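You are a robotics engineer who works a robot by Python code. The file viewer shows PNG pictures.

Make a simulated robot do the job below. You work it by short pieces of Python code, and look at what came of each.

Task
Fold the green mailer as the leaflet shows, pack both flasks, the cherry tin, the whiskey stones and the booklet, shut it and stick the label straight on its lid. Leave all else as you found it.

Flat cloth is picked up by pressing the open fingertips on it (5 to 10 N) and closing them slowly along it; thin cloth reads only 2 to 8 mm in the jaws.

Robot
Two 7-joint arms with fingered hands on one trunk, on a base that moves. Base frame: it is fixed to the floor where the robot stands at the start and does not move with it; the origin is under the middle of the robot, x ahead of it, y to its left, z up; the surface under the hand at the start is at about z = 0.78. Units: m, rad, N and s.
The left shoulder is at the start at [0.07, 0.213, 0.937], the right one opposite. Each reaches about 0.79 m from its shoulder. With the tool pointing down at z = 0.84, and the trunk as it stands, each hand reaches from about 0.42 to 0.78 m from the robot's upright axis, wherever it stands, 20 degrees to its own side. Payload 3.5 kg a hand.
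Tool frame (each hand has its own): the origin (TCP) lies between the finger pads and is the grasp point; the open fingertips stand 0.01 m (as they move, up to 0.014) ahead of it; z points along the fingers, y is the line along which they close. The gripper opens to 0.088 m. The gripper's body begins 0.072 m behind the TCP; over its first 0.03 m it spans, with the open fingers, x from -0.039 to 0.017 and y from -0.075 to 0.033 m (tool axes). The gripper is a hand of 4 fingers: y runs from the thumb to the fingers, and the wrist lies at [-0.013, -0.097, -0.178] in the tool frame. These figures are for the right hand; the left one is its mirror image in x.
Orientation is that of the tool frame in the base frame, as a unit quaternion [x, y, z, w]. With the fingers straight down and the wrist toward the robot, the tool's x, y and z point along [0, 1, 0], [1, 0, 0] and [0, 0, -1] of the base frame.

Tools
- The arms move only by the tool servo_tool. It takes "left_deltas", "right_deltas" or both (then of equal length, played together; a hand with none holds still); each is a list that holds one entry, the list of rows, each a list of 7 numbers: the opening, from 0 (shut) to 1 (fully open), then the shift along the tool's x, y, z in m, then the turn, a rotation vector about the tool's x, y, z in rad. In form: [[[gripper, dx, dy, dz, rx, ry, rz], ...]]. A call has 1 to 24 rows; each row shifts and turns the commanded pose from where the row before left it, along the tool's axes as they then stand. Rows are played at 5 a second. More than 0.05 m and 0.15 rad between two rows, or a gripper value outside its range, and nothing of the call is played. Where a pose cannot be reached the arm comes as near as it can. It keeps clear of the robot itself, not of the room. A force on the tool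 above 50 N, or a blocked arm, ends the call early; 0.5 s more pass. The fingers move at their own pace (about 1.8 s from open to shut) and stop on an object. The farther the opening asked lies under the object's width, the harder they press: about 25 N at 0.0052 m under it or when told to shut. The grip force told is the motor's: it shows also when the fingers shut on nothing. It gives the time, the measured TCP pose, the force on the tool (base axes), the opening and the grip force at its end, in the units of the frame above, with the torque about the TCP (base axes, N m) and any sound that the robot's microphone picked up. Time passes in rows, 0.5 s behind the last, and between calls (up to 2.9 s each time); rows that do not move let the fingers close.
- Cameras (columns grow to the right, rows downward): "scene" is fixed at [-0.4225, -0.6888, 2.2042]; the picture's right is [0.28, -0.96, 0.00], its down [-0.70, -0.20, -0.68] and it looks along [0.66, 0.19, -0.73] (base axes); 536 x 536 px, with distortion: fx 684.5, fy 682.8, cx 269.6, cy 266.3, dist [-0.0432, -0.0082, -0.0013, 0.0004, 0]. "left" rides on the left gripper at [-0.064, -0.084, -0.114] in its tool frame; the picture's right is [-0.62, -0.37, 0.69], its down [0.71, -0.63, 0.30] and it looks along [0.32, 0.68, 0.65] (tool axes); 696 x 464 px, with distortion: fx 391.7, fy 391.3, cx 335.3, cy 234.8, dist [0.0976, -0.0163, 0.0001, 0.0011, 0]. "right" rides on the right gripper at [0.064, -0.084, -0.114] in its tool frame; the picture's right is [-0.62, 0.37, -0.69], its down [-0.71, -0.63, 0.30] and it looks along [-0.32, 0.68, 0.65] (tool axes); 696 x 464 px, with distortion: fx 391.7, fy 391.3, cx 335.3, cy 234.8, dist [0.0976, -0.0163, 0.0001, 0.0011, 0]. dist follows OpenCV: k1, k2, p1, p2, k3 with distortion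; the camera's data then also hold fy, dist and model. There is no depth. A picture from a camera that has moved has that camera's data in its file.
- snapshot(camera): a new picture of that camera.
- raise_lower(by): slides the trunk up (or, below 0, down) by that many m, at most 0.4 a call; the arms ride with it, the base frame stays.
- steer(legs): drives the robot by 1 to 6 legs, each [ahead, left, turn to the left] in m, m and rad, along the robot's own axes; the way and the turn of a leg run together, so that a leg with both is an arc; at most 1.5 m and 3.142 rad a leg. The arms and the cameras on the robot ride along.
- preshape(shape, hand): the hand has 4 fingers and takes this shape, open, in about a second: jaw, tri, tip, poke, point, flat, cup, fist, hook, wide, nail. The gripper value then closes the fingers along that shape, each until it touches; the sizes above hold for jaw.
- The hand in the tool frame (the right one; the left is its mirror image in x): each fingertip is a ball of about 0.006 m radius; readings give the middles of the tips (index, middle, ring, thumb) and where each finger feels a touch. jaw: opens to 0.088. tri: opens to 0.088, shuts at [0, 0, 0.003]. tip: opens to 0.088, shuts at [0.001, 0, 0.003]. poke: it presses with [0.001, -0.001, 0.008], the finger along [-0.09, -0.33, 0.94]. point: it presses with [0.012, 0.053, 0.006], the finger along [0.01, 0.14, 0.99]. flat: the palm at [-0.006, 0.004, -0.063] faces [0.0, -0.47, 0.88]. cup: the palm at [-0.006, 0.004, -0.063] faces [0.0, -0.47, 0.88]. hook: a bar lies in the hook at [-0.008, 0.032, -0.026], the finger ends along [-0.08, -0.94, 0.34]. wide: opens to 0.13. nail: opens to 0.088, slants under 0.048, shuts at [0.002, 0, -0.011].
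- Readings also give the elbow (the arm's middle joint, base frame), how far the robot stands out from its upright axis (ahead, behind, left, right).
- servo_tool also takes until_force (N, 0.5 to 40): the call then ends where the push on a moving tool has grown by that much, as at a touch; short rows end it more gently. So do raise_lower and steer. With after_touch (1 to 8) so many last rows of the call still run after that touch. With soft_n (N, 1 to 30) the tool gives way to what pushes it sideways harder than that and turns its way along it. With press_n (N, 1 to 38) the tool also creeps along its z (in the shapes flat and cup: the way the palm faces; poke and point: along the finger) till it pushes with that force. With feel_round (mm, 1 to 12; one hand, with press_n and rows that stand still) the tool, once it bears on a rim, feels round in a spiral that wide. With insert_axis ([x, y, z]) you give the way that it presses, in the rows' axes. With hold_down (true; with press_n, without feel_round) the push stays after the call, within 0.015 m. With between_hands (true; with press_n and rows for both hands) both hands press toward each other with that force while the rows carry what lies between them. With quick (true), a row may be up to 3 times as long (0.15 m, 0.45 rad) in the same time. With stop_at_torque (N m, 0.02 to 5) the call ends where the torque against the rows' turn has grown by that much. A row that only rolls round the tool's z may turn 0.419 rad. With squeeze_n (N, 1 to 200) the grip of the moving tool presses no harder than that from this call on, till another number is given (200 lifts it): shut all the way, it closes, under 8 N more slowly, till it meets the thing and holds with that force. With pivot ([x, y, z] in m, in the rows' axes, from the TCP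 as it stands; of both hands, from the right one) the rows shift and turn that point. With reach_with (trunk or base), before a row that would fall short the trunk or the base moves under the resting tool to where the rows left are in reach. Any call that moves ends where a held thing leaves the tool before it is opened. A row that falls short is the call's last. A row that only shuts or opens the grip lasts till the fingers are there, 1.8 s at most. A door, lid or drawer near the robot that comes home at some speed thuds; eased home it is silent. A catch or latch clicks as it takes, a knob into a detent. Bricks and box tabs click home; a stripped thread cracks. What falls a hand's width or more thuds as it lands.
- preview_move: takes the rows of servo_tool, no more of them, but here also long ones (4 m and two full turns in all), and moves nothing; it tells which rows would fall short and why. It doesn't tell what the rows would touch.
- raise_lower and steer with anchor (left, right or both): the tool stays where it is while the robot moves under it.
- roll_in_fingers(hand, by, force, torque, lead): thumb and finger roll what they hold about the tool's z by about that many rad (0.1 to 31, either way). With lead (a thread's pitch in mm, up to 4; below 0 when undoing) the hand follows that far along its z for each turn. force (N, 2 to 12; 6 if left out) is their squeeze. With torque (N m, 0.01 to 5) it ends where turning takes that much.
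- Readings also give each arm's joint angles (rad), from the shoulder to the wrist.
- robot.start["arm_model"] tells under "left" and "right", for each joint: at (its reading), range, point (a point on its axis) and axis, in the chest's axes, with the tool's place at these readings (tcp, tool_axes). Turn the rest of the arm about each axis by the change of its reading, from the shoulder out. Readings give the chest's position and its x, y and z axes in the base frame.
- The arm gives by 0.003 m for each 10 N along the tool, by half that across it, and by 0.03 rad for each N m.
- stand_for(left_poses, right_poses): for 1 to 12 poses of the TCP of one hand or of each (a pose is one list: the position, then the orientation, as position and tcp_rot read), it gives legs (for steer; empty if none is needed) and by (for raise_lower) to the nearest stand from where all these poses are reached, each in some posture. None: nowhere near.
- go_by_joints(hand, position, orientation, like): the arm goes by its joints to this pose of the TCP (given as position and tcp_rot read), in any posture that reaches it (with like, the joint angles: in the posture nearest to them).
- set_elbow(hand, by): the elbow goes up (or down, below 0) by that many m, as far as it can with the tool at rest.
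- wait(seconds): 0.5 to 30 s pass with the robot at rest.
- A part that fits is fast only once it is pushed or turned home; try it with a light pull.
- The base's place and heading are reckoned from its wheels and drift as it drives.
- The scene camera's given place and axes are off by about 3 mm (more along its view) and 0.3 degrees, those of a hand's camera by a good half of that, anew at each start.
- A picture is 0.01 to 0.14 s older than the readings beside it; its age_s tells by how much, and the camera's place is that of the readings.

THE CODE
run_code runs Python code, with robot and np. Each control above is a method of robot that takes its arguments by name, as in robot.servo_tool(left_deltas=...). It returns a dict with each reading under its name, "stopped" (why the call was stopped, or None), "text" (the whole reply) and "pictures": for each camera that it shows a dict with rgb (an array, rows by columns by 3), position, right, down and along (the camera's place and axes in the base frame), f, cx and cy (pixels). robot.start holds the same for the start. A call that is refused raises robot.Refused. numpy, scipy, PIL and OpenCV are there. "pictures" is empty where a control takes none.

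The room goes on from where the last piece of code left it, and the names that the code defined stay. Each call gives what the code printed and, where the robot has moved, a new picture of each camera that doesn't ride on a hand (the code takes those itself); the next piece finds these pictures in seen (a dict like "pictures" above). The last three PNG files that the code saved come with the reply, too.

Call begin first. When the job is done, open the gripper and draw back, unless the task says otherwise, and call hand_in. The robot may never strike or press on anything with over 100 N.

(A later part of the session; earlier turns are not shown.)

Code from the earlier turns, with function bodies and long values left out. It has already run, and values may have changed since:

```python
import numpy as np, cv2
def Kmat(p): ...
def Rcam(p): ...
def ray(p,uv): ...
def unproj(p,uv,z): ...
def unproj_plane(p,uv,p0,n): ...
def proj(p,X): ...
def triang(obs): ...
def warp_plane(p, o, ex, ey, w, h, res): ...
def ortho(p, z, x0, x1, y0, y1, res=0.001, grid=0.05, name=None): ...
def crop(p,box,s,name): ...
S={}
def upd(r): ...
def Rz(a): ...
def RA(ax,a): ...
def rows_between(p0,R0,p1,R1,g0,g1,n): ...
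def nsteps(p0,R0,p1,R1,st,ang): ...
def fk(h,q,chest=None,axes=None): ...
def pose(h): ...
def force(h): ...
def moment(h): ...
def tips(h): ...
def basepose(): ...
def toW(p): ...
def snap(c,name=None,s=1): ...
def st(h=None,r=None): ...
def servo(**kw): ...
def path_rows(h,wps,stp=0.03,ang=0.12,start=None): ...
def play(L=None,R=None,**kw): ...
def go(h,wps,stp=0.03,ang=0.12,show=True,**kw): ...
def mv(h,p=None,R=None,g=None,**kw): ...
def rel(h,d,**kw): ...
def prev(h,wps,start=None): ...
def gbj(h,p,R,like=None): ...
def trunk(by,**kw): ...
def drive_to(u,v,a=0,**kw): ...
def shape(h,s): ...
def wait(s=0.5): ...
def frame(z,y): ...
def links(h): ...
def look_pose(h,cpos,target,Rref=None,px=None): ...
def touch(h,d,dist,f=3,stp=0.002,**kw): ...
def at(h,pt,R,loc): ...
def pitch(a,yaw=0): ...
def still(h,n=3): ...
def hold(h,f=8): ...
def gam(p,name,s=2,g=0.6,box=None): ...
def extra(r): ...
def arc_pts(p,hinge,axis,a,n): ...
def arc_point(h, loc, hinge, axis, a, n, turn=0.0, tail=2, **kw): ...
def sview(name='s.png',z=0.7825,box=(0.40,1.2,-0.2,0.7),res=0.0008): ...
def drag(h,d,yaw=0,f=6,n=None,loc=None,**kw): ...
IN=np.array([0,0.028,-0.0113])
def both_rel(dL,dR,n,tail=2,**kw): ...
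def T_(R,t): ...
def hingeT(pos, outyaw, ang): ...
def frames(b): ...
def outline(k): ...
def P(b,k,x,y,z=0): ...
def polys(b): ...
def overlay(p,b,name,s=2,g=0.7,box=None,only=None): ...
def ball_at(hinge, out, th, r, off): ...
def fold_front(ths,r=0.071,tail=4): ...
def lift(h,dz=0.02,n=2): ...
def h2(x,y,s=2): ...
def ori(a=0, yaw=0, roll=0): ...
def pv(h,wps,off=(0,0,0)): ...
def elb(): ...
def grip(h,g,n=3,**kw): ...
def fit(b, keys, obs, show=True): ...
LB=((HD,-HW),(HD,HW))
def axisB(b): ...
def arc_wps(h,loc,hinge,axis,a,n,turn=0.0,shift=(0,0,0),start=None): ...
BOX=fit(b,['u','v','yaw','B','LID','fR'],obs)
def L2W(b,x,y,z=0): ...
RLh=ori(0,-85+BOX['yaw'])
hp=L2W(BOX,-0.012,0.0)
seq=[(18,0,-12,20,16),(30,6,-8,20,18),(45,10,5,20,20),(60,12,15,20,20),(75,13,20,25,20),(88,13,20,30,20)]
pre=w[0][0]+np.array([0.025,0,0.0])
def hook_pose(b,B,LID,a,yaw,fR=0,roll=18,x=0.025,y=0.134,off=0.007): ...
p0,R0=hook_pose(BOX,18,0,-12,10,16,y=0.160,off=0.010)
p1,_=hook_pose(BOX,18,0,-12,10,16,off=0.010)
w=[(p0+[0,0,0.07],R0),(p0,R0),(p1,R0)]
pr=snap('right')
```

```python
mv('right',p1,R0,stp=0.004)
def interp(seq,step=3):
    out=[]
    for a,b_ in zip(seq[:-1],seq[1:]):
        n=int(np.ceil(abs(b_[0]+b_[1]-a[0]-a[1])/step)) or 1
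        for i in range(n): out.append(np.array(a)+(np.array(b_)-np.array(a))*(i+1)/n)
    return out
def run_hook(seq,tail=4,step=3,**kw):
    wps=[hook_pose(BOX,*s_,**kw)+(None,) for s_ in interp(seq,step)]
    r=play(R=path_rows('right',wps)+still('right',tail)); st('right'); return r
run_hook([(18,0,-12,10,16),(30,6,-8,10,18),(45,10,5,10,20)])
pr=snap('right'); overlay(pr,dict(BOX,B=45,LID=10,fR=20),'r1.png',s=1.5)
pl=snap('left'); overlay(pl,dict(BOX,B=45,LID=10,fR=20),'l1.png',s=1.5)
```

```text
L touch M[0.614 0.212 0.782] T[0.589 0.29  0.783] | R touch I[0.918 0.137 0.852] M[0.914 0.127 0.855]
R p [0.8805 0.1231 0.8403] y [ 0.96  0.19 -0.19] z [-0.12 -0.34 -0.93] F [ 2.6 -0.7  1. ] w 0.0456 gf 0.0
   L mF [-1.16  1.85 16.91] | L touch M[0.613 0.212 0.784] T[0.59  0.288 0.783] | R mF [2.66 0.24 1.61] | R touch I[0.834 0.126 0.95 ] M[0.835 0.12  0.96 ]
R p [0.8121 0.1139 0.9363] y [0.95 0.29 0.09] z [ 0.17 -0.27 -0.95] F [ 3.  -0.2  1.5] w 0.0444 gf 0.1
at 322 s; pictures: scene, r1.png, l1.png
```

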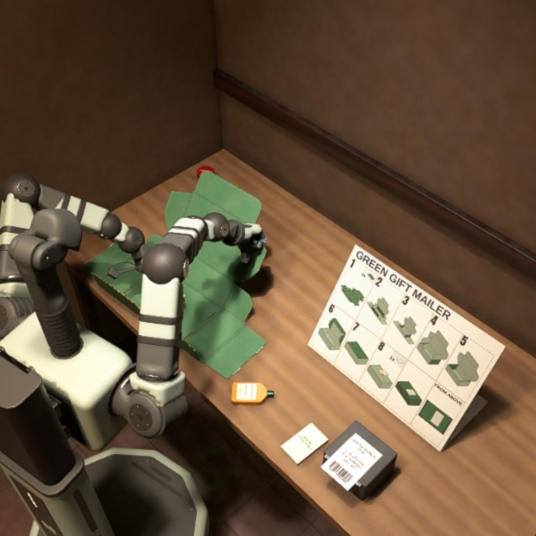

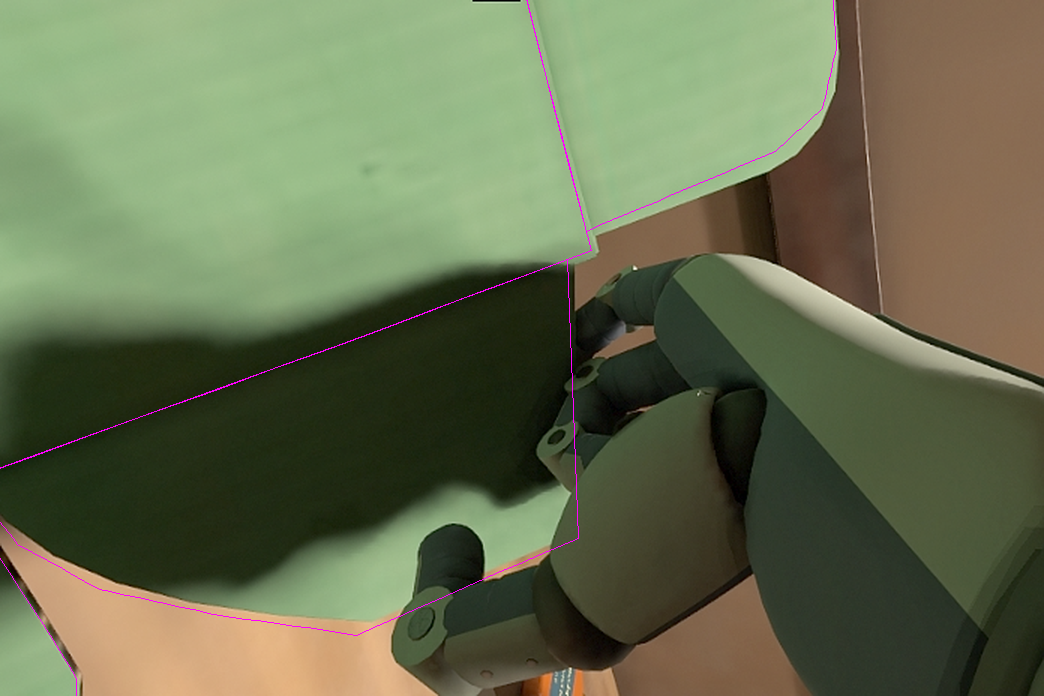

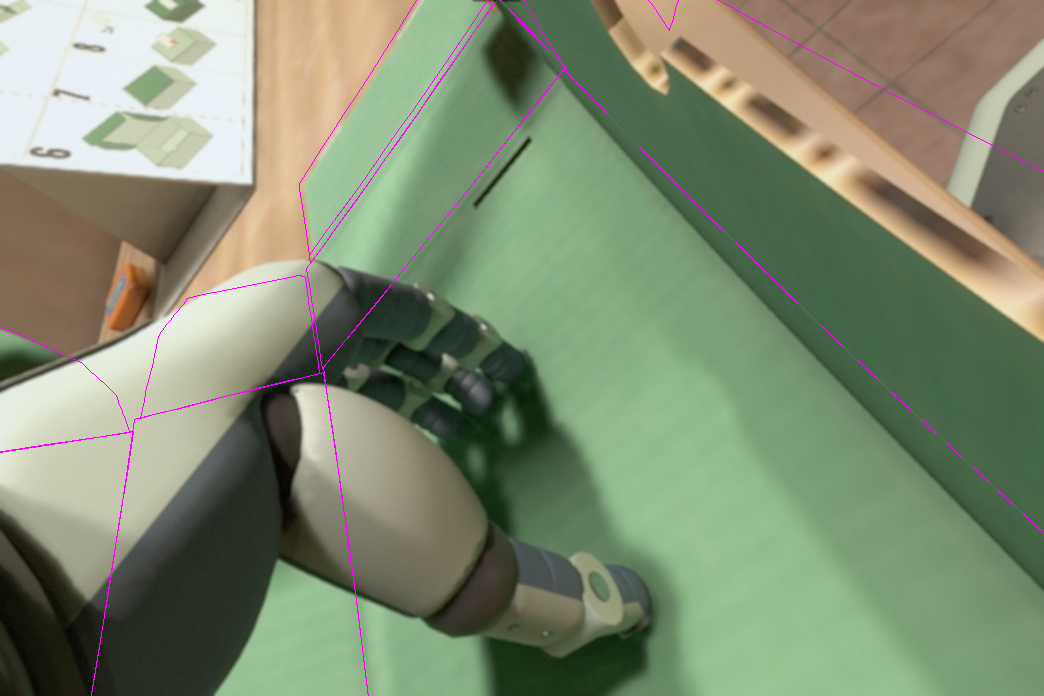

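```python
seq=[(45,10,5,10,20),(60,12,12,15,20),(75,13,15,22,20),(88,13,12,30,20)]
print(pv('right',[hook_pose(BOX,*s_,y=0.1365,roll=10) for s_ in seq]))
run_hook(seq[:3],y=0.1365,roll=12); elb()
run_hook(seq[2:],y=0.1365,roll=8); elb()
pr=snap('right'); overlay(pr,dict(BOX,B=88,LID=13,fR=20),'r1.png',s=1.5)
pl=snap('left'); overlay(pl,dict(BOX,B=88,LID=13,fR=20),'l1.png',s=1.5)
```

```text
every row is in reach
   L mF [-0.93  1.87 16.27] | L touch M[0.613 0.212 0.783] T[0.589 0.288 0.783] | R mF [ 1.1  -0.45 -0.27] | R touch I[0.727 0.121 0.993]
R p [0.7107 0.1048 0.9758] y [0.83 0.5  0.25] z [ 0.32 -0.06 -0.95] F [-0.4 -0.8 -0.3] w 0.0444 gf 0.0
elbows [0.408 0.488 1.154] [ 0.404 -0.116  1.281]
   L mF [-0.72  1.98 16.23] | L touch M[0.613 0.212 0.782] T[0.59  0.287 0.782] | R mF [ 0.62 -0.35  0.02] | R touch I[0.677 0.116 0.994]
R p [0.662  0.0983 0.9786] y [0.78 0.58 0.21] z [ 0.25  0.01 -0.97] F [-0.  -0.1 -1. ] w 0.0444 gf 0.0
elbows [0.408 0.488 1.154] [ 0.417 -0.189  1.264]
at 328 s; pictures: scene, r1.png, l1.png
```

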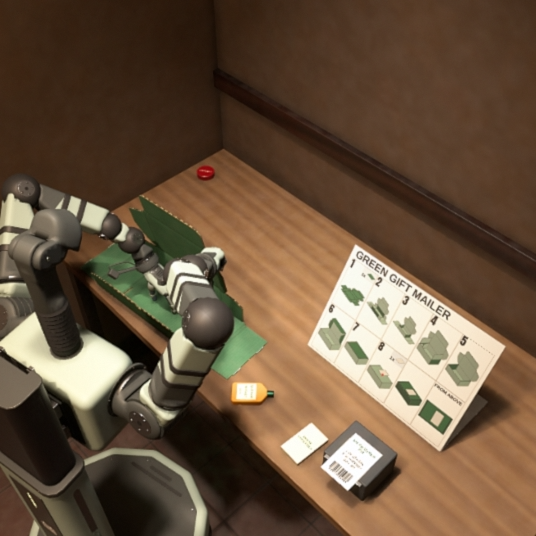

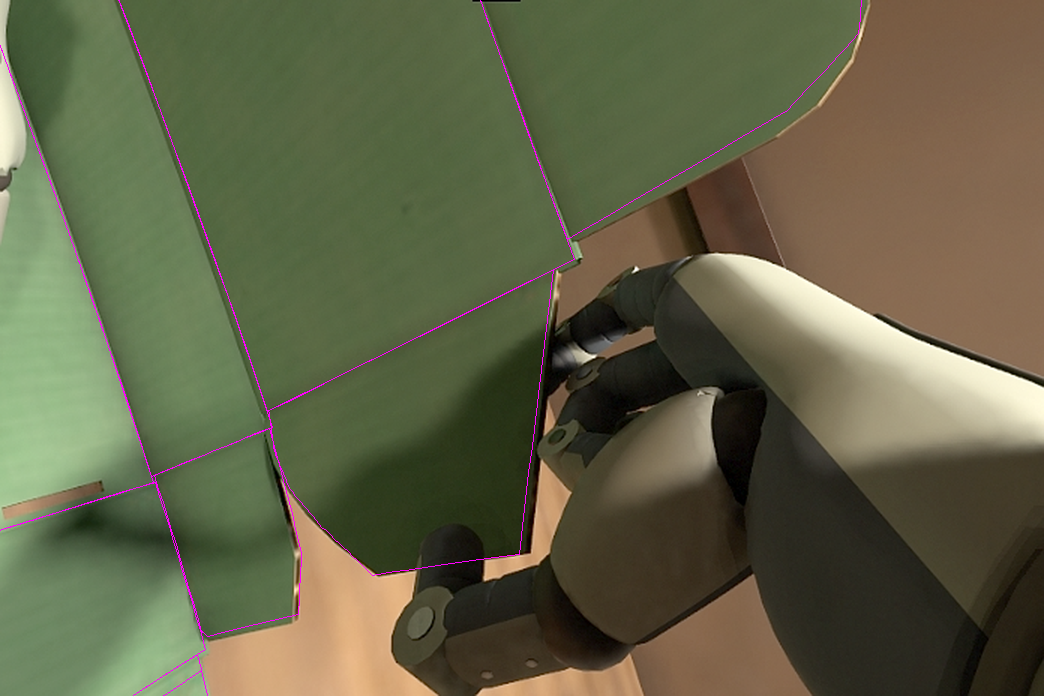

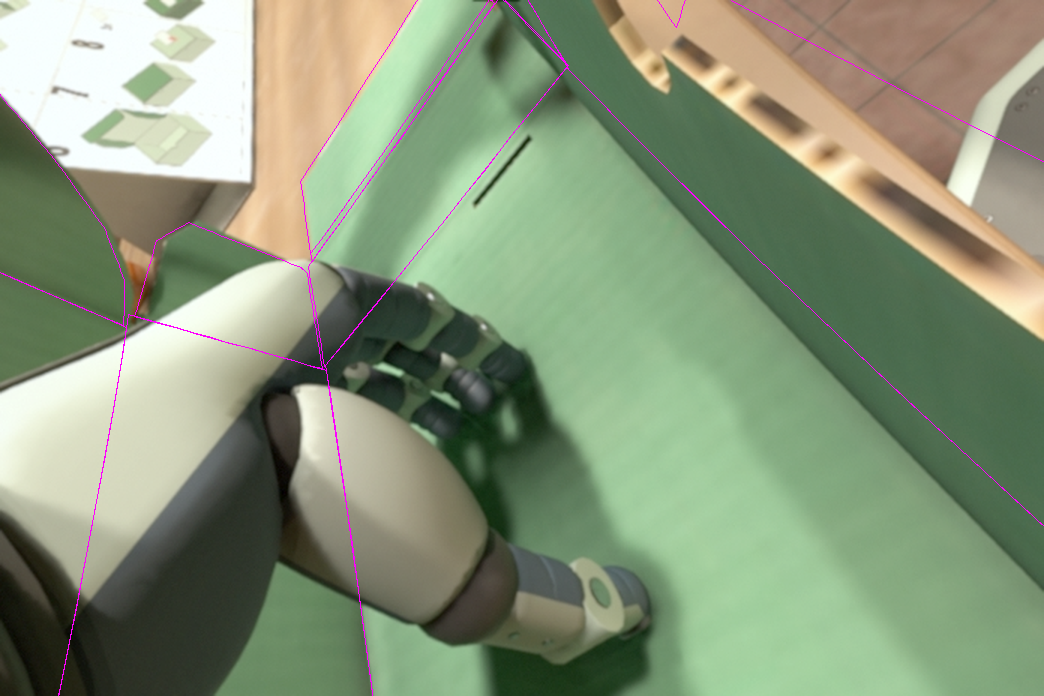

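```python
run_hook([(88,13,12,30,20),(70,6,12,22,19),(56,1,10,18,17),(46,0,5,18,17)],y=0.1365,roll=8)
p,R=pose('right'); go('right',[(p+[0.012,-0.004,0.014],R),(p+[0.0,-0.02,0.06],R)],stp=0.008)
p,R=look_pose('right',[0.62,-0.08,1.12],[0.72,0.14,0.86],Rref=ori(10,55)); print(p,pv('right',[(p,R)]))
mv('right',p,R); shape('right','tip'); grip('right',0.42); print(S['right_fingertips'])
pr=snap('right'); b=dict(BOX,B=55,LID=0,fR=16); overlay(pr,b,'r1.png')
```

```text
L mF [-1.99  2.03 16.25] | L touch M[0.614 0.212 0.784] T[0.589 0.289 0.784] | R mF [ 2.09 -1.99  2.23] | R touch I[0.853 0.132 0.94 ] M[0.853 0.121 0.947]
R p [0.8322 0.1179 0.9251] y [0.91 0.41 0.08] z [ 0.13 -0.09 -0.99] F [ 2.2 -2.5  2. ] w 0.0442 gf 0.1
   L touch M[0.613 0.213 0.785] T[0.589 0.289 0.784]
R p [0.8294 0.0981 0.9833] y [0.91 0.41 0.08] z [ 0.13 -0.09 -0.99] F [-0.2  0.1  0.3] w 0.0439 gf 0.1
[ 0.7043 -0.0413  0.9953] every row is in reach
   L touch M[0.613 0.212 0.784] T[0.589 0.287 0.784]
R p [ 0.7065 -0.0418  0.9959] y [ 0.49  0.87 -0.07] z [-0.11 -0.02 -0.99] F [0.4 0.5 0.4] w 0.0439 gf 0.0
   L touch M[0.614 0.212 0.784] T[0.589 0.288 0.784]
   L mF [-1.21  2.34 16.33] | L touch I[0.599 0.207 0.785] M[0.614 0.212 0.783] T[0.589 0.288 0.785] | R mF [ 0.22 -0.08  0.  ]
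R p [ 0.7068 -0.0429  0.9968] y [ 0.49  0.87 -0.07] z [-0.11 -0.03 -0.99] F [ 0.6 -0.5 -0.5] w 0.0375 gf 0.0
[[-0.0001, 0.0236, 0.003], [-0.0077, -0.0031, -0.0406], [-0.0211, -0.006, -0.0461], [-0.0001, -0.025, 0.0016]]
at 341 s; pictures: scene, r1.png
```

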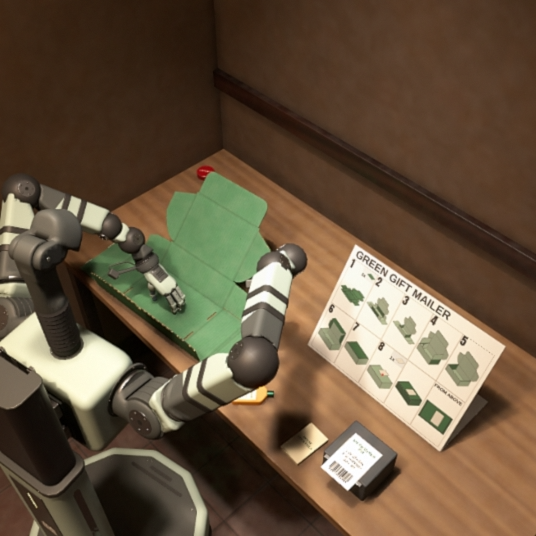

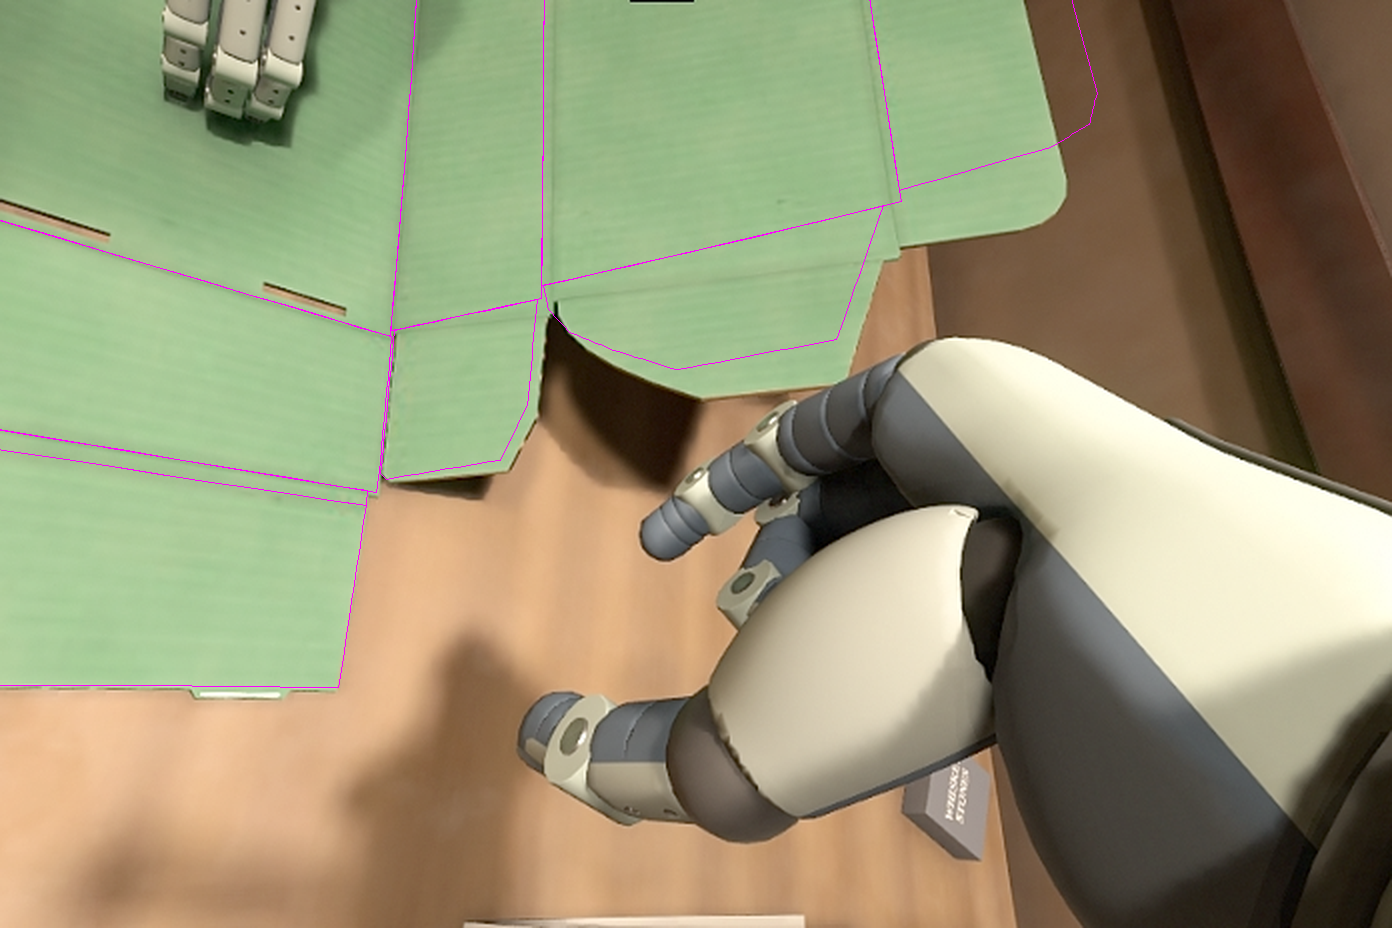

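```python
obs=[(pr,'base',(0.060,-0.117),h2(347,308)),(pr,'base',(0.027,-0.117),h2(264,282)),(pr,'base',(-0.027,-0.117),h2(110,233)),(pr,'B',(0.002,-0.1235),h2(394,334)),(pr,'LID',(0.001,-0.1165),h2(556,303)),(pr,'LID',(0.16,-0.1165),h2(897,259)),(pr,'fR',(0.07,0.068),h2(704,397)),(pr,'eBR',(0.077,0.061),h2(511,469)),(pr,'bR',(0.0765,0.0765),h2(338,689)),(pr,'base',LB,h2(414,60))]
BOX=fit(b,['u','v','yaw','B','LID','fR'],obs)
IT=np.array([0,0.0236,0.003]); TT=np.array([0,-0.025,0.002])
def tip_pose(b,B,LID,a,yaw,fR=0,roll=0,x=0.015,y=0.130,off=0.007):
    c=dict(b,B=B,LID=LID,fR=fR); q=P(c,'fR',x,y,-off); R=ori(a,yaw+b['yaw'],roll); return at('right',q,R,IT),R
def inpanel(b,k,X):
    return (np.linalg.inv(frames(b)[k])@np.r_[X,1])[:3]
for s_ in [(45,0,0,10,12),(60,8,5,15,14),(85,11,12,35,14),(85,11,18,60,5),(85,11,19,85,-12),(85,11,19,95,-22)]:
    p,R=tip_pose(BOX,*s_); c=dict(BOX,B=s_[0],LID=s_[1],fR=s_[4])
    print(s_,'thumb',inpanel(c,'fR',p+R.apply(TT)),'PIP',inpanel(c,'LID',p+R.apply([0,0.040,-0.034])),'MCP',inpanel(c,'LID',p+R.apply([0.003,0.03,-0.07])),'mid',inpanel(c,'fR',p+R.apply([-0.008,0.027,-0.028])),inpanel(c,'fR',p+R.apply([-0.008,0.003,-0.028])),pv('right',[(p,R)])[:60])
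```

```text
{'u': 0.6128, 'v': 0.2488, 'yaw': 5.3991, 'B': 46.6151, 'LID': -1.0821, 'fR': 15.6338} res [-0.7 -0.7  0.7 -0.2 -1.  -0.2  1.5 -0.6 -0.5 -0.6  1.   0.8 -2.6  0.4  0.2  0.4  1.5  0.4 -0.3]
(45, 0, 0, 10, 12) thumb [0.0304 0.0969 0.025 ] PIP [ 0.1676 -0.1298  0.011 ] MCP [ 0.1857 -0.1286  0.0438] mid [0.026  0.1553 0.0096] [0.0335 0.1386 0.0251] every row is in reach
(60, 8, 5, 15, 14) thumb [0.0374 0.1094 0.0309] PIP [ 0.1702 -0.1294 -0.0006] MCP [ 0.1977 -0.1298  0.025 ] mid [0.0245 0.1599 0.    ] [0.0355 0.1493 0.0186] every row is in reach
(85, 11, 12, 35, 14) thumb [0.0512 0.125  0.025 ] PIP [ 0.1687 -0.128  -0.0141] MCP [ 0.2033 -0.1354 -0.0018] mid [ 0.0218  0.1606 -0.0141] [0.0396 0.1577 0.0017] every row is in reach
(85, 11, 18, 60, 5) thumb [0.0573 0.1184 0.014 ] PIP [ 0.1698 -0.1284 -0.0119] MCP [ 0.2021 -0.1448 -0.0024] mid [ 0.0239  0.16   -0.0147] [ 0.0446  0.1538 -0.0044] every row is in reach
(85, 11, 19, 85, -12) thumb [0.0589 0.1156 0.008 ] PIP [ 0.1701 -0.1263 -0.0145] MCP [ 0.2012 -0.1471 -0.0129] mid [ 0.0246  0.1595 -0.0157] [ 0.0461  0.1519 -0.0083] every row is in reach
(85, 11, 19, 95, -22) thumb [0.0587 0.1148 0.008 ] PIP [ 0.1701 -0.1243 -0.016 ] MCP [ 0.2009 -0.1457 -0.0181] mid [ 0.0251  0.1594 -0.0155] [ 0.0465  0.1514 -0.0081] every row is in reach
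at 341 s; pictures: scene
```

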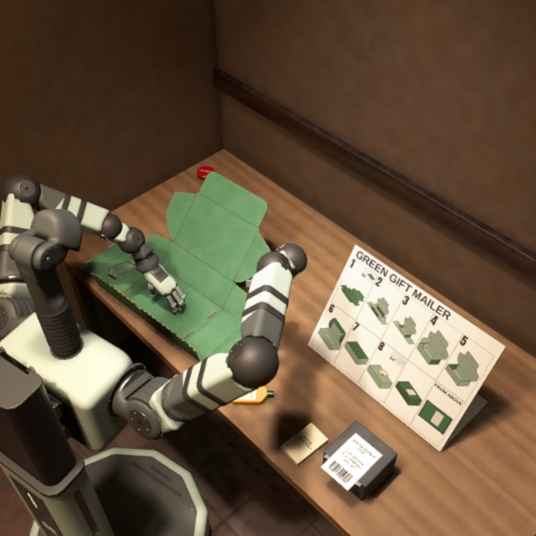

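```python
s0=(46.5,-1,-24,10,15)
pa_,Ra=tip_pose(BOX,*s0,y=0.17,off=0.011); pb_,_=tip_pose(BOX,*s0,y=0.130,off=0.010)
seq=[s0,(60,8,-8,15,17),(85,11,12,35,17)]
w=[([0.76,0.06,1.04],Ra),(pa_+[0,0,0.04],Ra),(pa_,Ra),(pb_,Ra)]
print(pv('right',w+[tip_pose(BOX,*s_) for s_ in seq]))
go('right',w[:3]); go('right',w[2:3]); go('right',w[3:],stp=0.005)
def run_tip(seq,tail=4,n=None,**kw):
    ss=interp(seq,3) if n is None else [np.array(seq[0])+(np.array(seq[1])-np.array(seq[0]))*(i+1)/n for i in range(n)]
    wps=[tip_pose(BOX,*s_,**kw)+(None,) for s_ in ss]
    r=play(R=path_rows('right',wps)+still('right',tail)); st('right'); return r
run_tip(seq)
pr=snap('right'); overlay(pr,dict(BOX,B=85,LID=11,fR=17),'r1.png',s=1.5)
```

```text
right hand would fall short: row 2, 3 (row 2: the arm is stretched; short by 0.028 m and 0.0 rad; another posture of the arm reaches the last pose; with reach_with the robot looks for a place from which the rows are in reach)
   L touch M[0.615 0.212 0.785] T[0.589 0.288 0.785] | right hand out of reach, approached as far as the arm can: row 13 (row 13: the arm is stretched; short by 0.026 m and 0.0 rad)
R p [0.8455 0.1239 1.0123] y [ 0.88  0.24 -0.4 ] z [-0.39 -0.11 -0.91] F [ 0.  -1.  -0.5] w 0.0375 gf 0.0
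   L touch M[0.613 0.213 0.784] T[0.59  0.289 0.784] | right hand out of reach, approached as far as the arm can: row 2 (row 2: the arm is stretched; short by 0.028 m and 0.0 rad)
R p [0.8516 0.1295 0.9899] y [ 0.88  0.24 -0.4 ] z [-0.39 -0.11 -0.91] F [-0.1  0.5 -0.5] w 0.0375 gf 0.0
   L touch M[0.613 0.212 0.785] T[0.589 0.289 0.783]
R p [0.8362 0.1318 0.9428] y [ 0.88  0.24 -0.41] z [-0.39 -0.11 -0.91] F [ 0.2 -0.6  0.2] w 0.0378 gf 0.1
   L mF [-1.3   0.94 15.81] | L touch M[0.614 0.211 0.784] T[0.589 0.288 0.783] | R mF [ 0.83 -0.14 -0.01] | R touch I[0.701 0.124 1.01 ]
R p [0.684  0.106  0.9868] y [0.74 0.64 0.21] z [ 0.16  0.14 -0.98] F [-0.1 -0.1 -0.5] w 0.0345 gf 0.0
at 353 s; pictures: scene, r1.png
```

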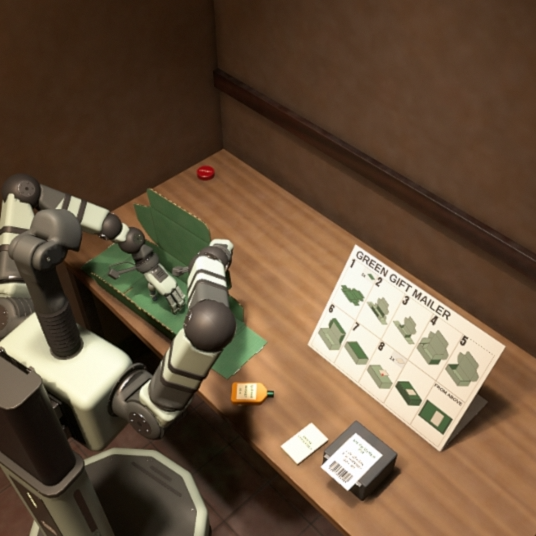

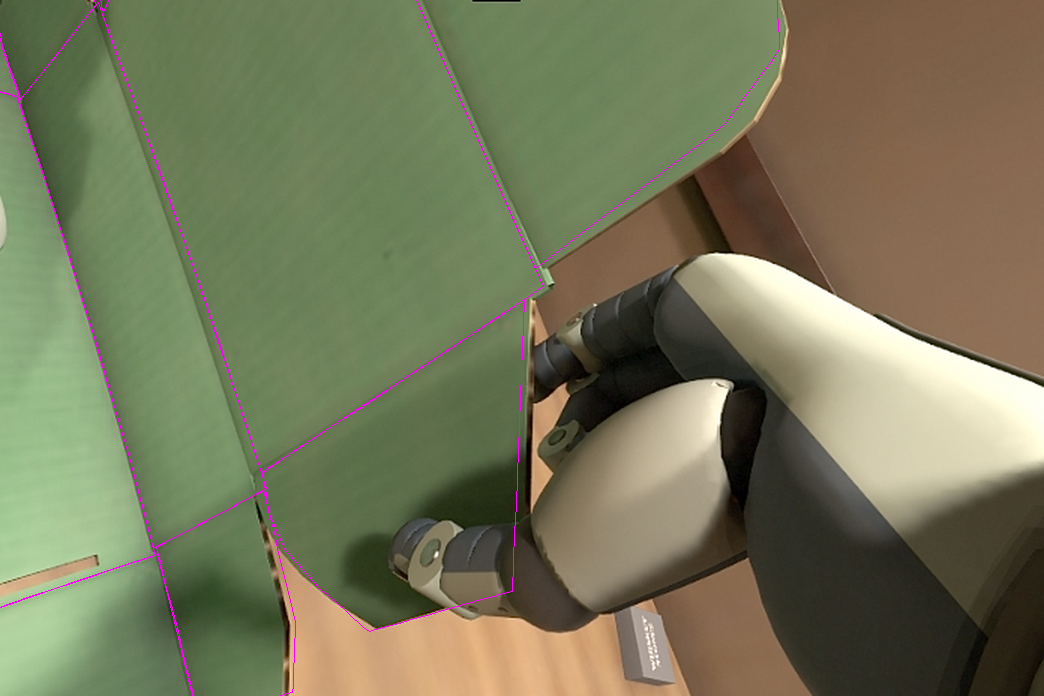

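```python
seq=[(85,11,12,35,17),(85,11,18,60,5),(85,11,19,85,-12),(85,11,19,97,-22)]
print(pv('right',[tip_pose(BOX,*s_) for s_ in seq]))
run_tip(seq[0:2],n=5,tail=0); run_tip(seq[1:3],n=6,tail=3); run_tip(seq[2:4],n=4,tail=4)
pr=snap('right'); overlay(pr,dict(BOX,B=85,LID=11,fR=-22),'r1.png',s=1.5)
run_tip([seq[3],(85,11,14,45,4)],n=10)
pr2=snap('right'); overlay(pr2,dict(BOX,B=85,LID=11,fR=4),'r2.png',s=1.5)
```

```text
every row is in reach
   L touch M[0.614 0.211 0.783] T[0.589 0.287 0.783] | R touch I[0.7   0.129 1.011] T[0.692 0.082 0.978]
R p [0.6968 0.1035 0.9886] y [0.4  0.87 0.31] z [ 0.13  0.28 -0.95] F [0.4 0.3 0.6] w 0.0375 gf 0.1
   L mF [-1.46  0.7  16.73] | L touch M[0.614 0.211 0.783] T[0.589 0.287 0.784] | R mF [0.64 0.54 0.99] | R touch I[0.703 0.127 1.009] T[0.715 0.082 0.974]
R p [0.7096 0.1036 0.9856] y [-0.01  0.95  0.33] z [ 0.    0.33 -0.95] F [ 0.4 -0.   1.1] w 0.0352 gf 0.1
   L mF [-1.17  1.33 15.94] | L touch M[0.614 0.212 0.783] T[0.589 0.287 0.783] | R mF [0.43 0.67 0.52] | R touch I[0.705 0.129 1.008] T[0.725 0.086 0.976]
R p [0.716  0.1058 0.9854] y [-0.2   0.92  0.32] z [-0.07  0.31 -0.95] F [0.9 0.6 0.9] w 0.0368 gf 0.1
   L mF [-0.88  1.78 16.15] | L touch M[0.613 0.212 0.784] T[0.589 0.288 0.784] | R mF [ 0.75 -0.05 -0.14] | R touch I[0.703 0.126 0.99 ]
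R p [0.6918 0.1075 0.9878] y [0.62 0.75 0.25] z [ 0.15  0.19 -0.97] F [ 0.3  0.6 -0.2] w 0.0372 gf 0.0
at 362 s; pictures: scene, r1.png, r2.png
```

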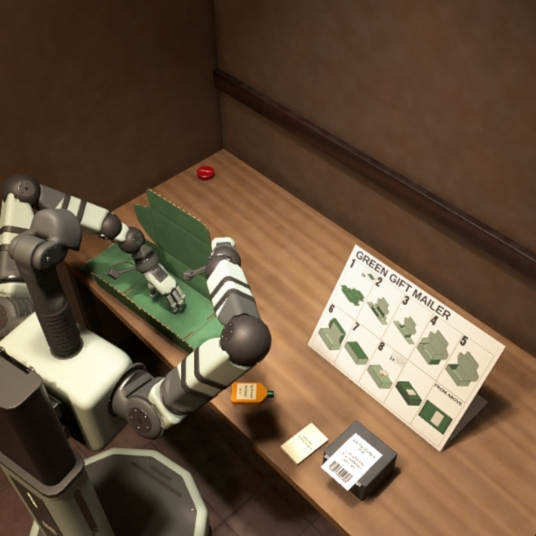

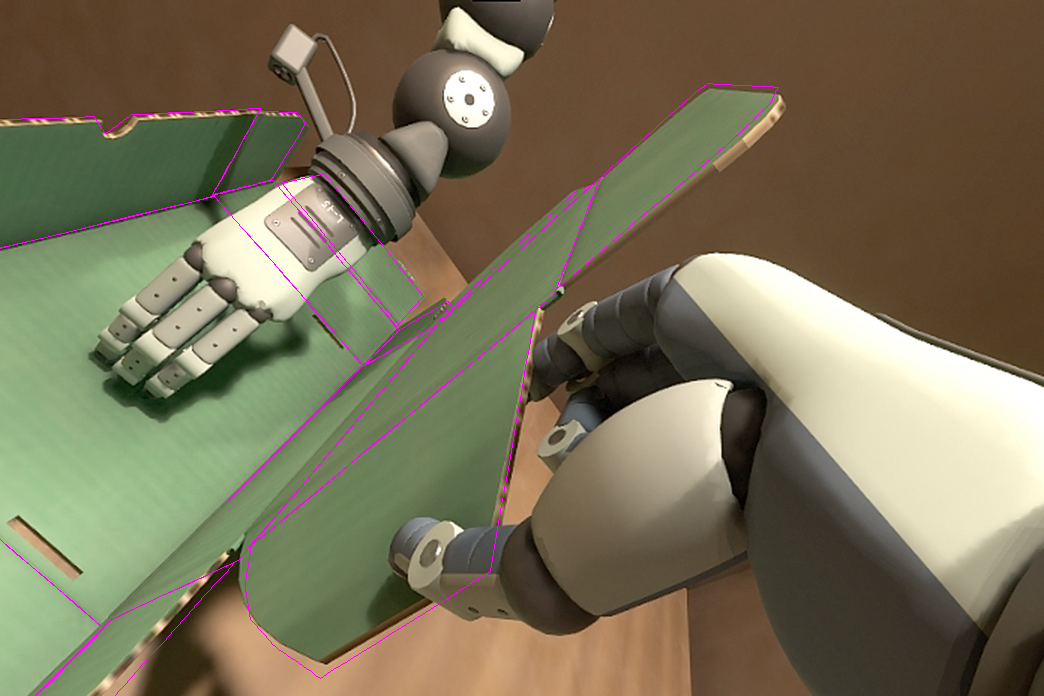

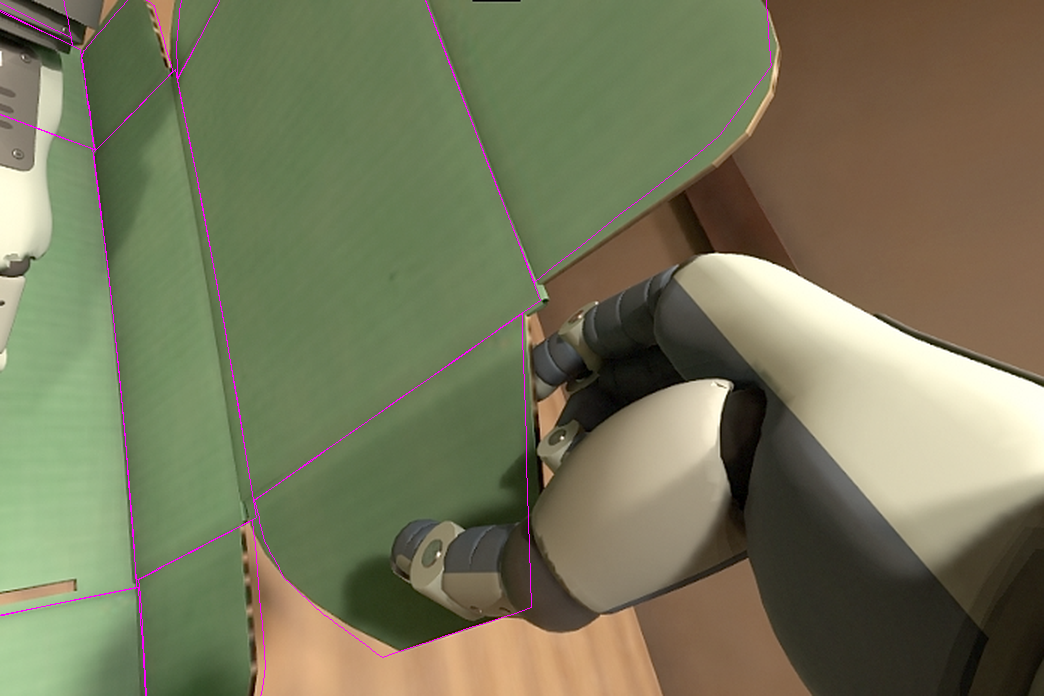

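```python
run_tip([(85,11,14,45,2),(66,5,-3,25,1),(53,1,-16,18,0)])
lift('left',0.07)
RLs=ori(0,-30+BOX['yaw']); hp=L2W(BOX,-0.012,0.245)
print(pv('left',[([hp[0],hp[1],0.87],RLs),([hp[0],hp[1],0.793],RLs)]),pv('left',[([hp[0],hp[1],0.793],RLs)],(-0.09,0,0)))
mv('left',[hp[0],0.40,0.87],ori(0,-55),g=0.9); elb()
mv('left',[hp[0],hp[1],0.85],RLs); elb()
pl=snap('left'); overlay(pl,dict(BOX,B=53,LID=1,fR=0),'l1.png',s=1.5)
```

```text
L mF [-0.66  0.78 16.11] | L touch M[0.614 0.212 0.782] T[0.59  0.287 0.784] | R mF [ 0.38 -2.33  0.3 ] | R touch I[0.852 0.158 1.005]
R p [0.8165 0.1292 0.9565] y [ 0.88  0.38 -0.27] z [-0.25 -0.11 -0.96] F [ 0.7 -1.8 -0.7] w 0.0358 gf 0.0
L p [0.6014 0.2463 0.8538] y [ 0.18 -0.98 -0.  ] z [ 0.  0. -1.] F [0.2 0.1 0.1] w 0.0609 gf 0.1
every row is in reach every row is in reach
L p [0.575  0.4008 0.8692] y [ 0.57 -0.82  0.  ] z [ 0.  0. -1.] F [-0.1 -0.4 -0.5] w 0.0786 gf 0.0
elbows [0.264 0.549 1.167] [ 0.533 -0.041  1.19 ]
L p [0.5783 0.4916 0.8526] y [ 0.91 -0.41  0.  ] z [ 0.  0. -1.] F [0.8 0.7 0.2] w 0.0786 gf 0.0
elbows [0.223 0.585 1.099] [ 0.534 -0.037  1.191]
at 372 s; pictures: scene, l1.png
```

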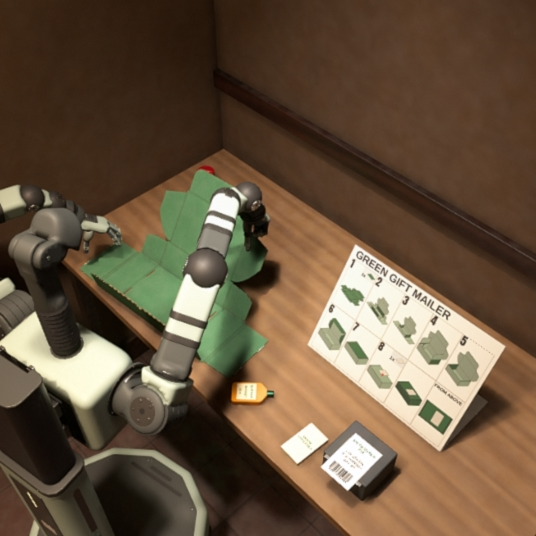

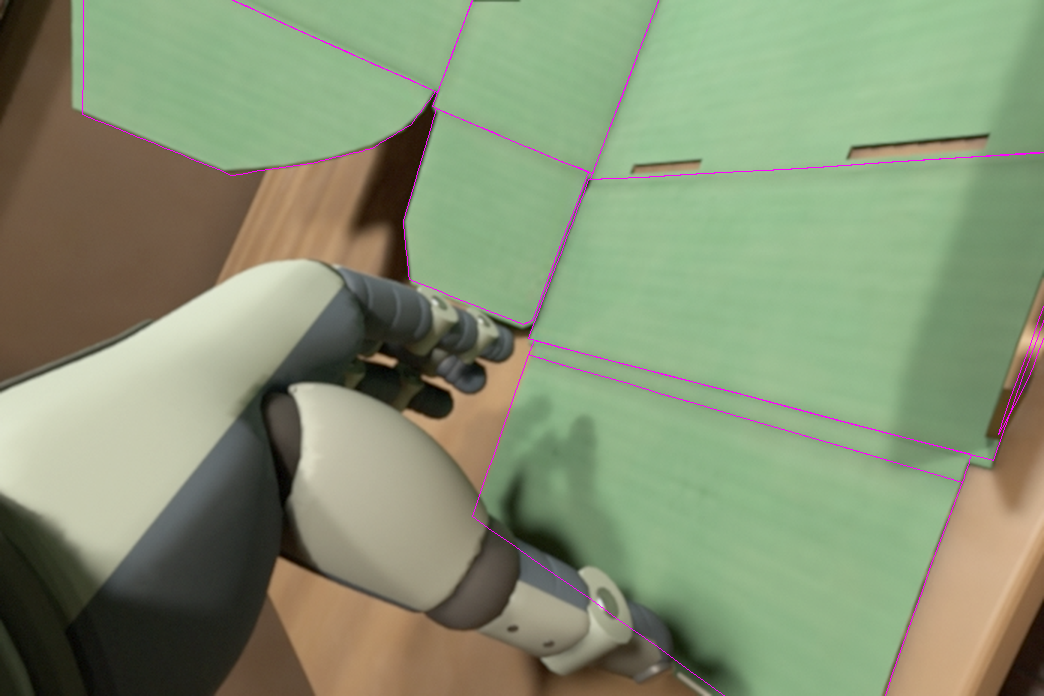

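```python
mv('left',[hp[0],hp[1],0.801],RLs); elb(); touch('left',[0,0,-1],0.02,3,0.0015); hold('left',22); elb()
run_tip([(53,1,-16,18,0),(66,5,-3,25,1),(85,11,12,42,2)],x=0.017)
seq=[(85,11,12,42,2),(105,12,10,45,3),(130,12,8,45,3)]
for off in [0,-0.04,-0.08]: print(off,pv('right',[tip_pose(BOX,*s_,x=0.017) for s_ in seq],(off,0,0)))
pr=snap('right'); overlay(pr,dict(BOX,B=85,LID=11,fR=2),'r1.png',s=1.5)
```

```text
L p [0.5769 0.4911 0.8005] y [ 0.91 -0.42 -0.  ] z [-0.  0. -1.] F [-0.5 -0.7  0.2] w 0.0786 gf 0.1
elbows [0.229 0.598 1.055] [ 0.536 -0.037  1.189]
  STOPPED: stopped in row 8 (left hand): the force on the tool changed by as much as was asked; the commanded pose now lies on the 
   L touch M[0.623 0.477 0.783]
L p [0.5777 0.4906 0.7934] y [ 0.91 -0.42  0.  ] z [ 0.  0. -1.] F [ 0.5 -0.2  0.8] w 0.0783 gf 0.1
   L mF [-3.22  1.03 17.86] | L touch M[0.625 0.477 0.782] T[0.537 0.51  0.782] | R mF [-0.14 -0.07  0.17]
L p [0.5816 0.4898 0.7902] y [ 0.91 -0.42  0.03] z [ 0.03 -0.   -1.  ] F [-5.3  2.5 23.9] w 0.0791 gf 0.1
elbows [0.231 0.598 1.051] [ 0.536 -0.038  1.192]
   L mF [ 0.51 -0.1  20.89] | L touch I[0.621 0.467 0.783] M[0.628 0.477 0.783] T[0.538 0.508 0.783] | R mF [ 0.71 -0.07 -0.14] | R touch I[0.702 0.124 0.991]
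R p [0.6909 0.1064 0.9893] y [0.67 0.72 0.2 ] z [ 0.14  0.15 -0.98] F [ 0.9 -0.5  0.1] w 0.0374 gf 0.0
0 right hand would fall short: row 3 (row 3: joint 4 at its end (1 is at the shoulder); short by 0.041 m and 0.017 rad; the last pose is in reach with the trunk moved by -0.1 m; with reach_with the robot looks for a place from which
-0.04 right hand would fall short: row 3 (row 3: joint 4 at its end (1 is at the shoulder); short by 0.004 m and 0.0 rad; the last pose is in reach with the trunk moved by -0.05 m; with reach_with the robot looks for a place from which 
-0.08 every row is in reach
at 381 s; pictures: scene, r1.png
```

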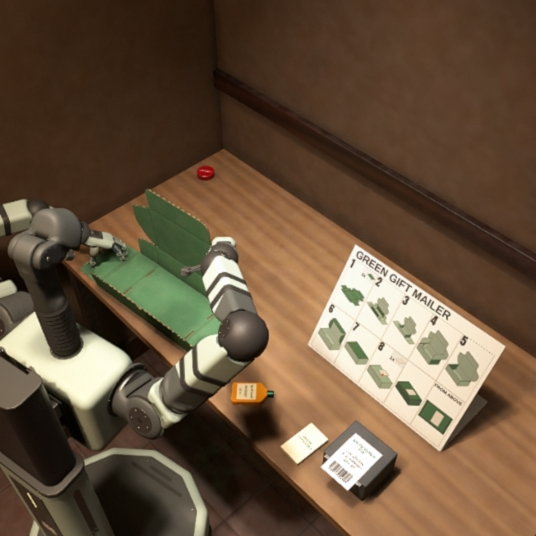

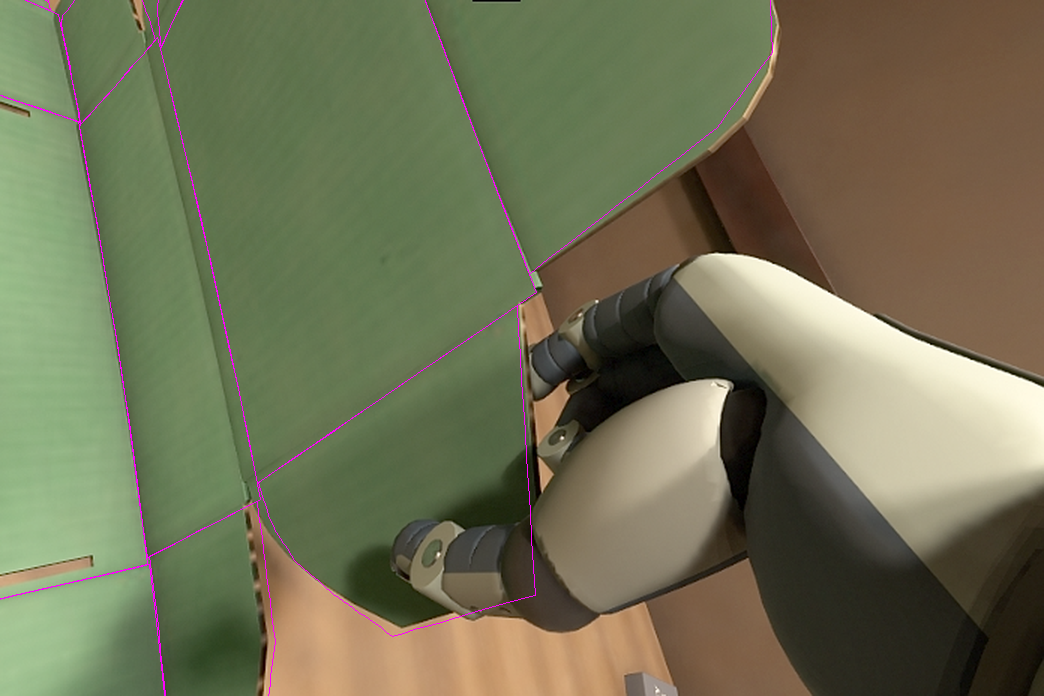

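```python
r=robot.steer(legs=[[-0.09,0,0]],anchor='both'); upd(r); extra(r); print(basepose()); st(); elb()
hold('left',22)
seq=[(85,11,12,42,2),(105,11,10,45,3),(127,11,8,45,3)]
t=pv('right',[tip_pose(BOX,*s_,x=0.017) for s_ in seq]); print(t)
if t.startswith('every'):
    run_tip(seq[:2],x=0.017); run_tip(seq[1:],x=0.017)
pr=snap('right'); overlay(pr,dict(BOX,B=127,LID=11,fR=2),'r1.png',s=1.5)
pl=snap('left'); overlay(pl,dict(BOX,B=127,LID=11,fR=2),'l1.png',s=1.5)
```

```text
L touch I[0.62  0.465 0.783] M[0.628 0.473 0.784] T[0.536 0.508 0.782] | R touch I[0.702 0.12  0.992]
[ 0.121   0.0635 11.9362]
L p [0.5817 0.4876 0.7919] y [ 0.91 -0.42  0.02] z [ 0.02  0.   -1.  ] F [ 0.3  0.4 21.7] w 0.0783 gf 0.7
R p [0.6907 0.1039 0.99  ] y [0.67 0.72 0.21] z [ 0.14  0.15 -0.98] F [1.2 0.3 0.1] w 0.0365 gf 0.1
elbows [0.237 0.554 1.095] [ 0.418 -0.207  1.214]
   L mF [ 0.44  0.36 21.84] | L touch I[0.617 0.466 0.783] M[0.627 0.474 0.783] T[0.537 0.507 0.782] | R mF [0.64 0.29 0.2 ] | R touch I[0.702 0.121 0.992]
L p [0.5821 0.4875 0.7918] y [ 0.91 -0.42  0.02] z [ 0.02  0.   -1.  ] F [ 0.5 -0.1 22.1] w 0.08 gf 5.0
every row is in reach
   L mF [ 0.29  0.51 21.97] | L touch M[0.628 0.474 0.784] T[0.538 0.507 0.783] | R mF [0.47 0.48 0.52] | R touch I[0.632 0.117 0.975]
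R p [0.6204 0.0988 0.9749] y [0.63 0.76 0.17] z [ 0.11  0.13 -0.98] F [0.8 0.7 0.3] w 0.0384 gf 0.1
   L mF [ 0.74  0.25 20.91] | L touch M[0.628 0.474 0.783] T[0.537 0.508 0.783] | R mF [ 0.63 -0.04  0.8 ] | R touch I[0.566 0.112 0.936]
R p [0.5535 0.0926 0.9388] y [0.63 0.76 0.14] z [ 0.09  0.11 -0.99] F [ 0.7 -0.3  0.4] w 0.037 gf 0.0
at 391 s; pictures: scene, r1.png, l1.png
```

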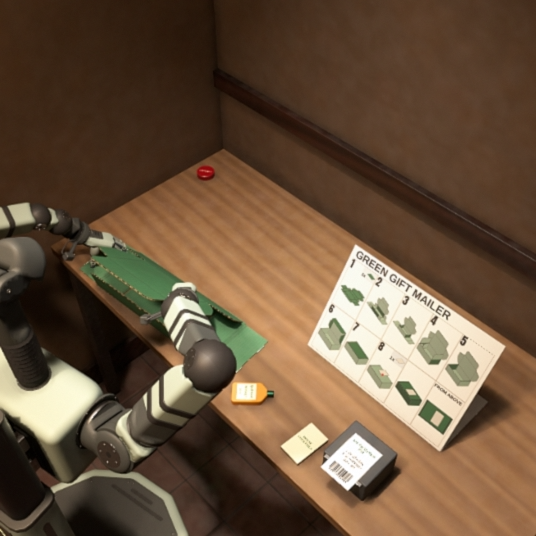

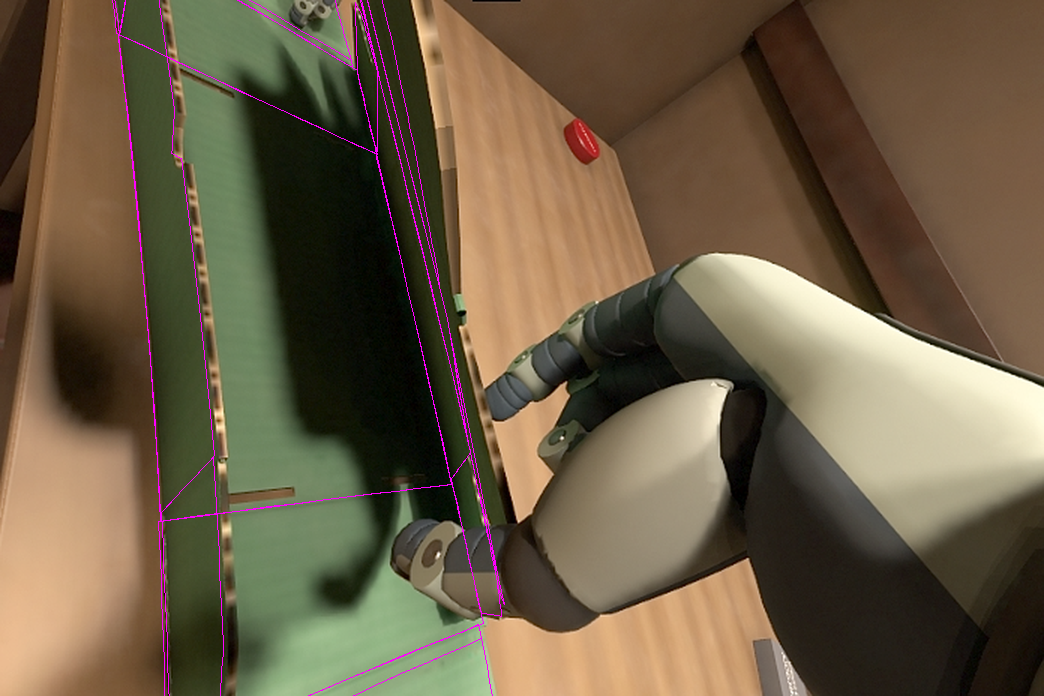

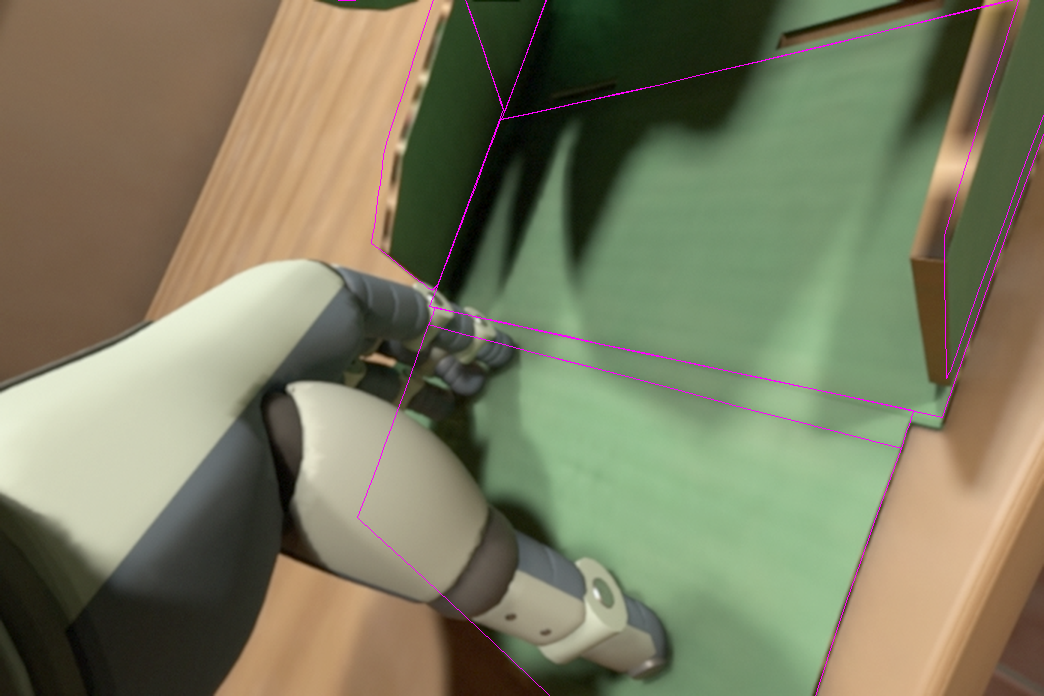

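```python
fit(dict(BOX,B=127),['B'],[(pl,'eBL',(0.077,-0.061),h2(384,252,1.5))])
run_tip([(127,11,8,45,3),(105,5,10,42,2),(92,1,10,38,1)],x=0.017)
pr=snap('right'); overlay(pr,dict(BOX,B=92,LID=1,fR=0),'r2.png',s=1.5)
run_tip([(92,1,10,38,1),(87,1,8,30,1)],x=0.017)
pr=snap('right'); overlay(pr,dict(BOX,B=90,LID=0,fR=0),'r1.png',s=1.5)
pl=snap('left'); overlay(pl,dict(BOX,B=90,LID=0,fR=0),'l1.png',s=1.5)
```

```text
{'B': 131.3359} res [ 1.1 -3. ]
   L mF [ 0.54  0.09 21.51] | L touch M[0.628 0.474 0.784] T[0.537 0.508 0.784] | R mF [ 0.28  0.48 -0.31]
R p [0.6858 0.1065 0.9888] y [0.72 0.68 0.17] z [ 0.13  0.11 -0.99] F [0.8 0.1 0.4] w 0.0381 gf 0.0
   L mF [ 0.5  -0.06 21.85] | L touch M[0.628 0.474 0.783] T[0.537 0.508 0.784] | R mF [ 0.07 -0.06  0.2 ]
R p [0.7034 0.1119 0.9881] y [0.8  0.58 0.14] z [ 0.11  0.09 -0.99] F [-0.2  0.1 -0.3] w 0.0381 gf 0.1
at 397 s; pictures: scene, r2.png, r1.png, l1.png
```

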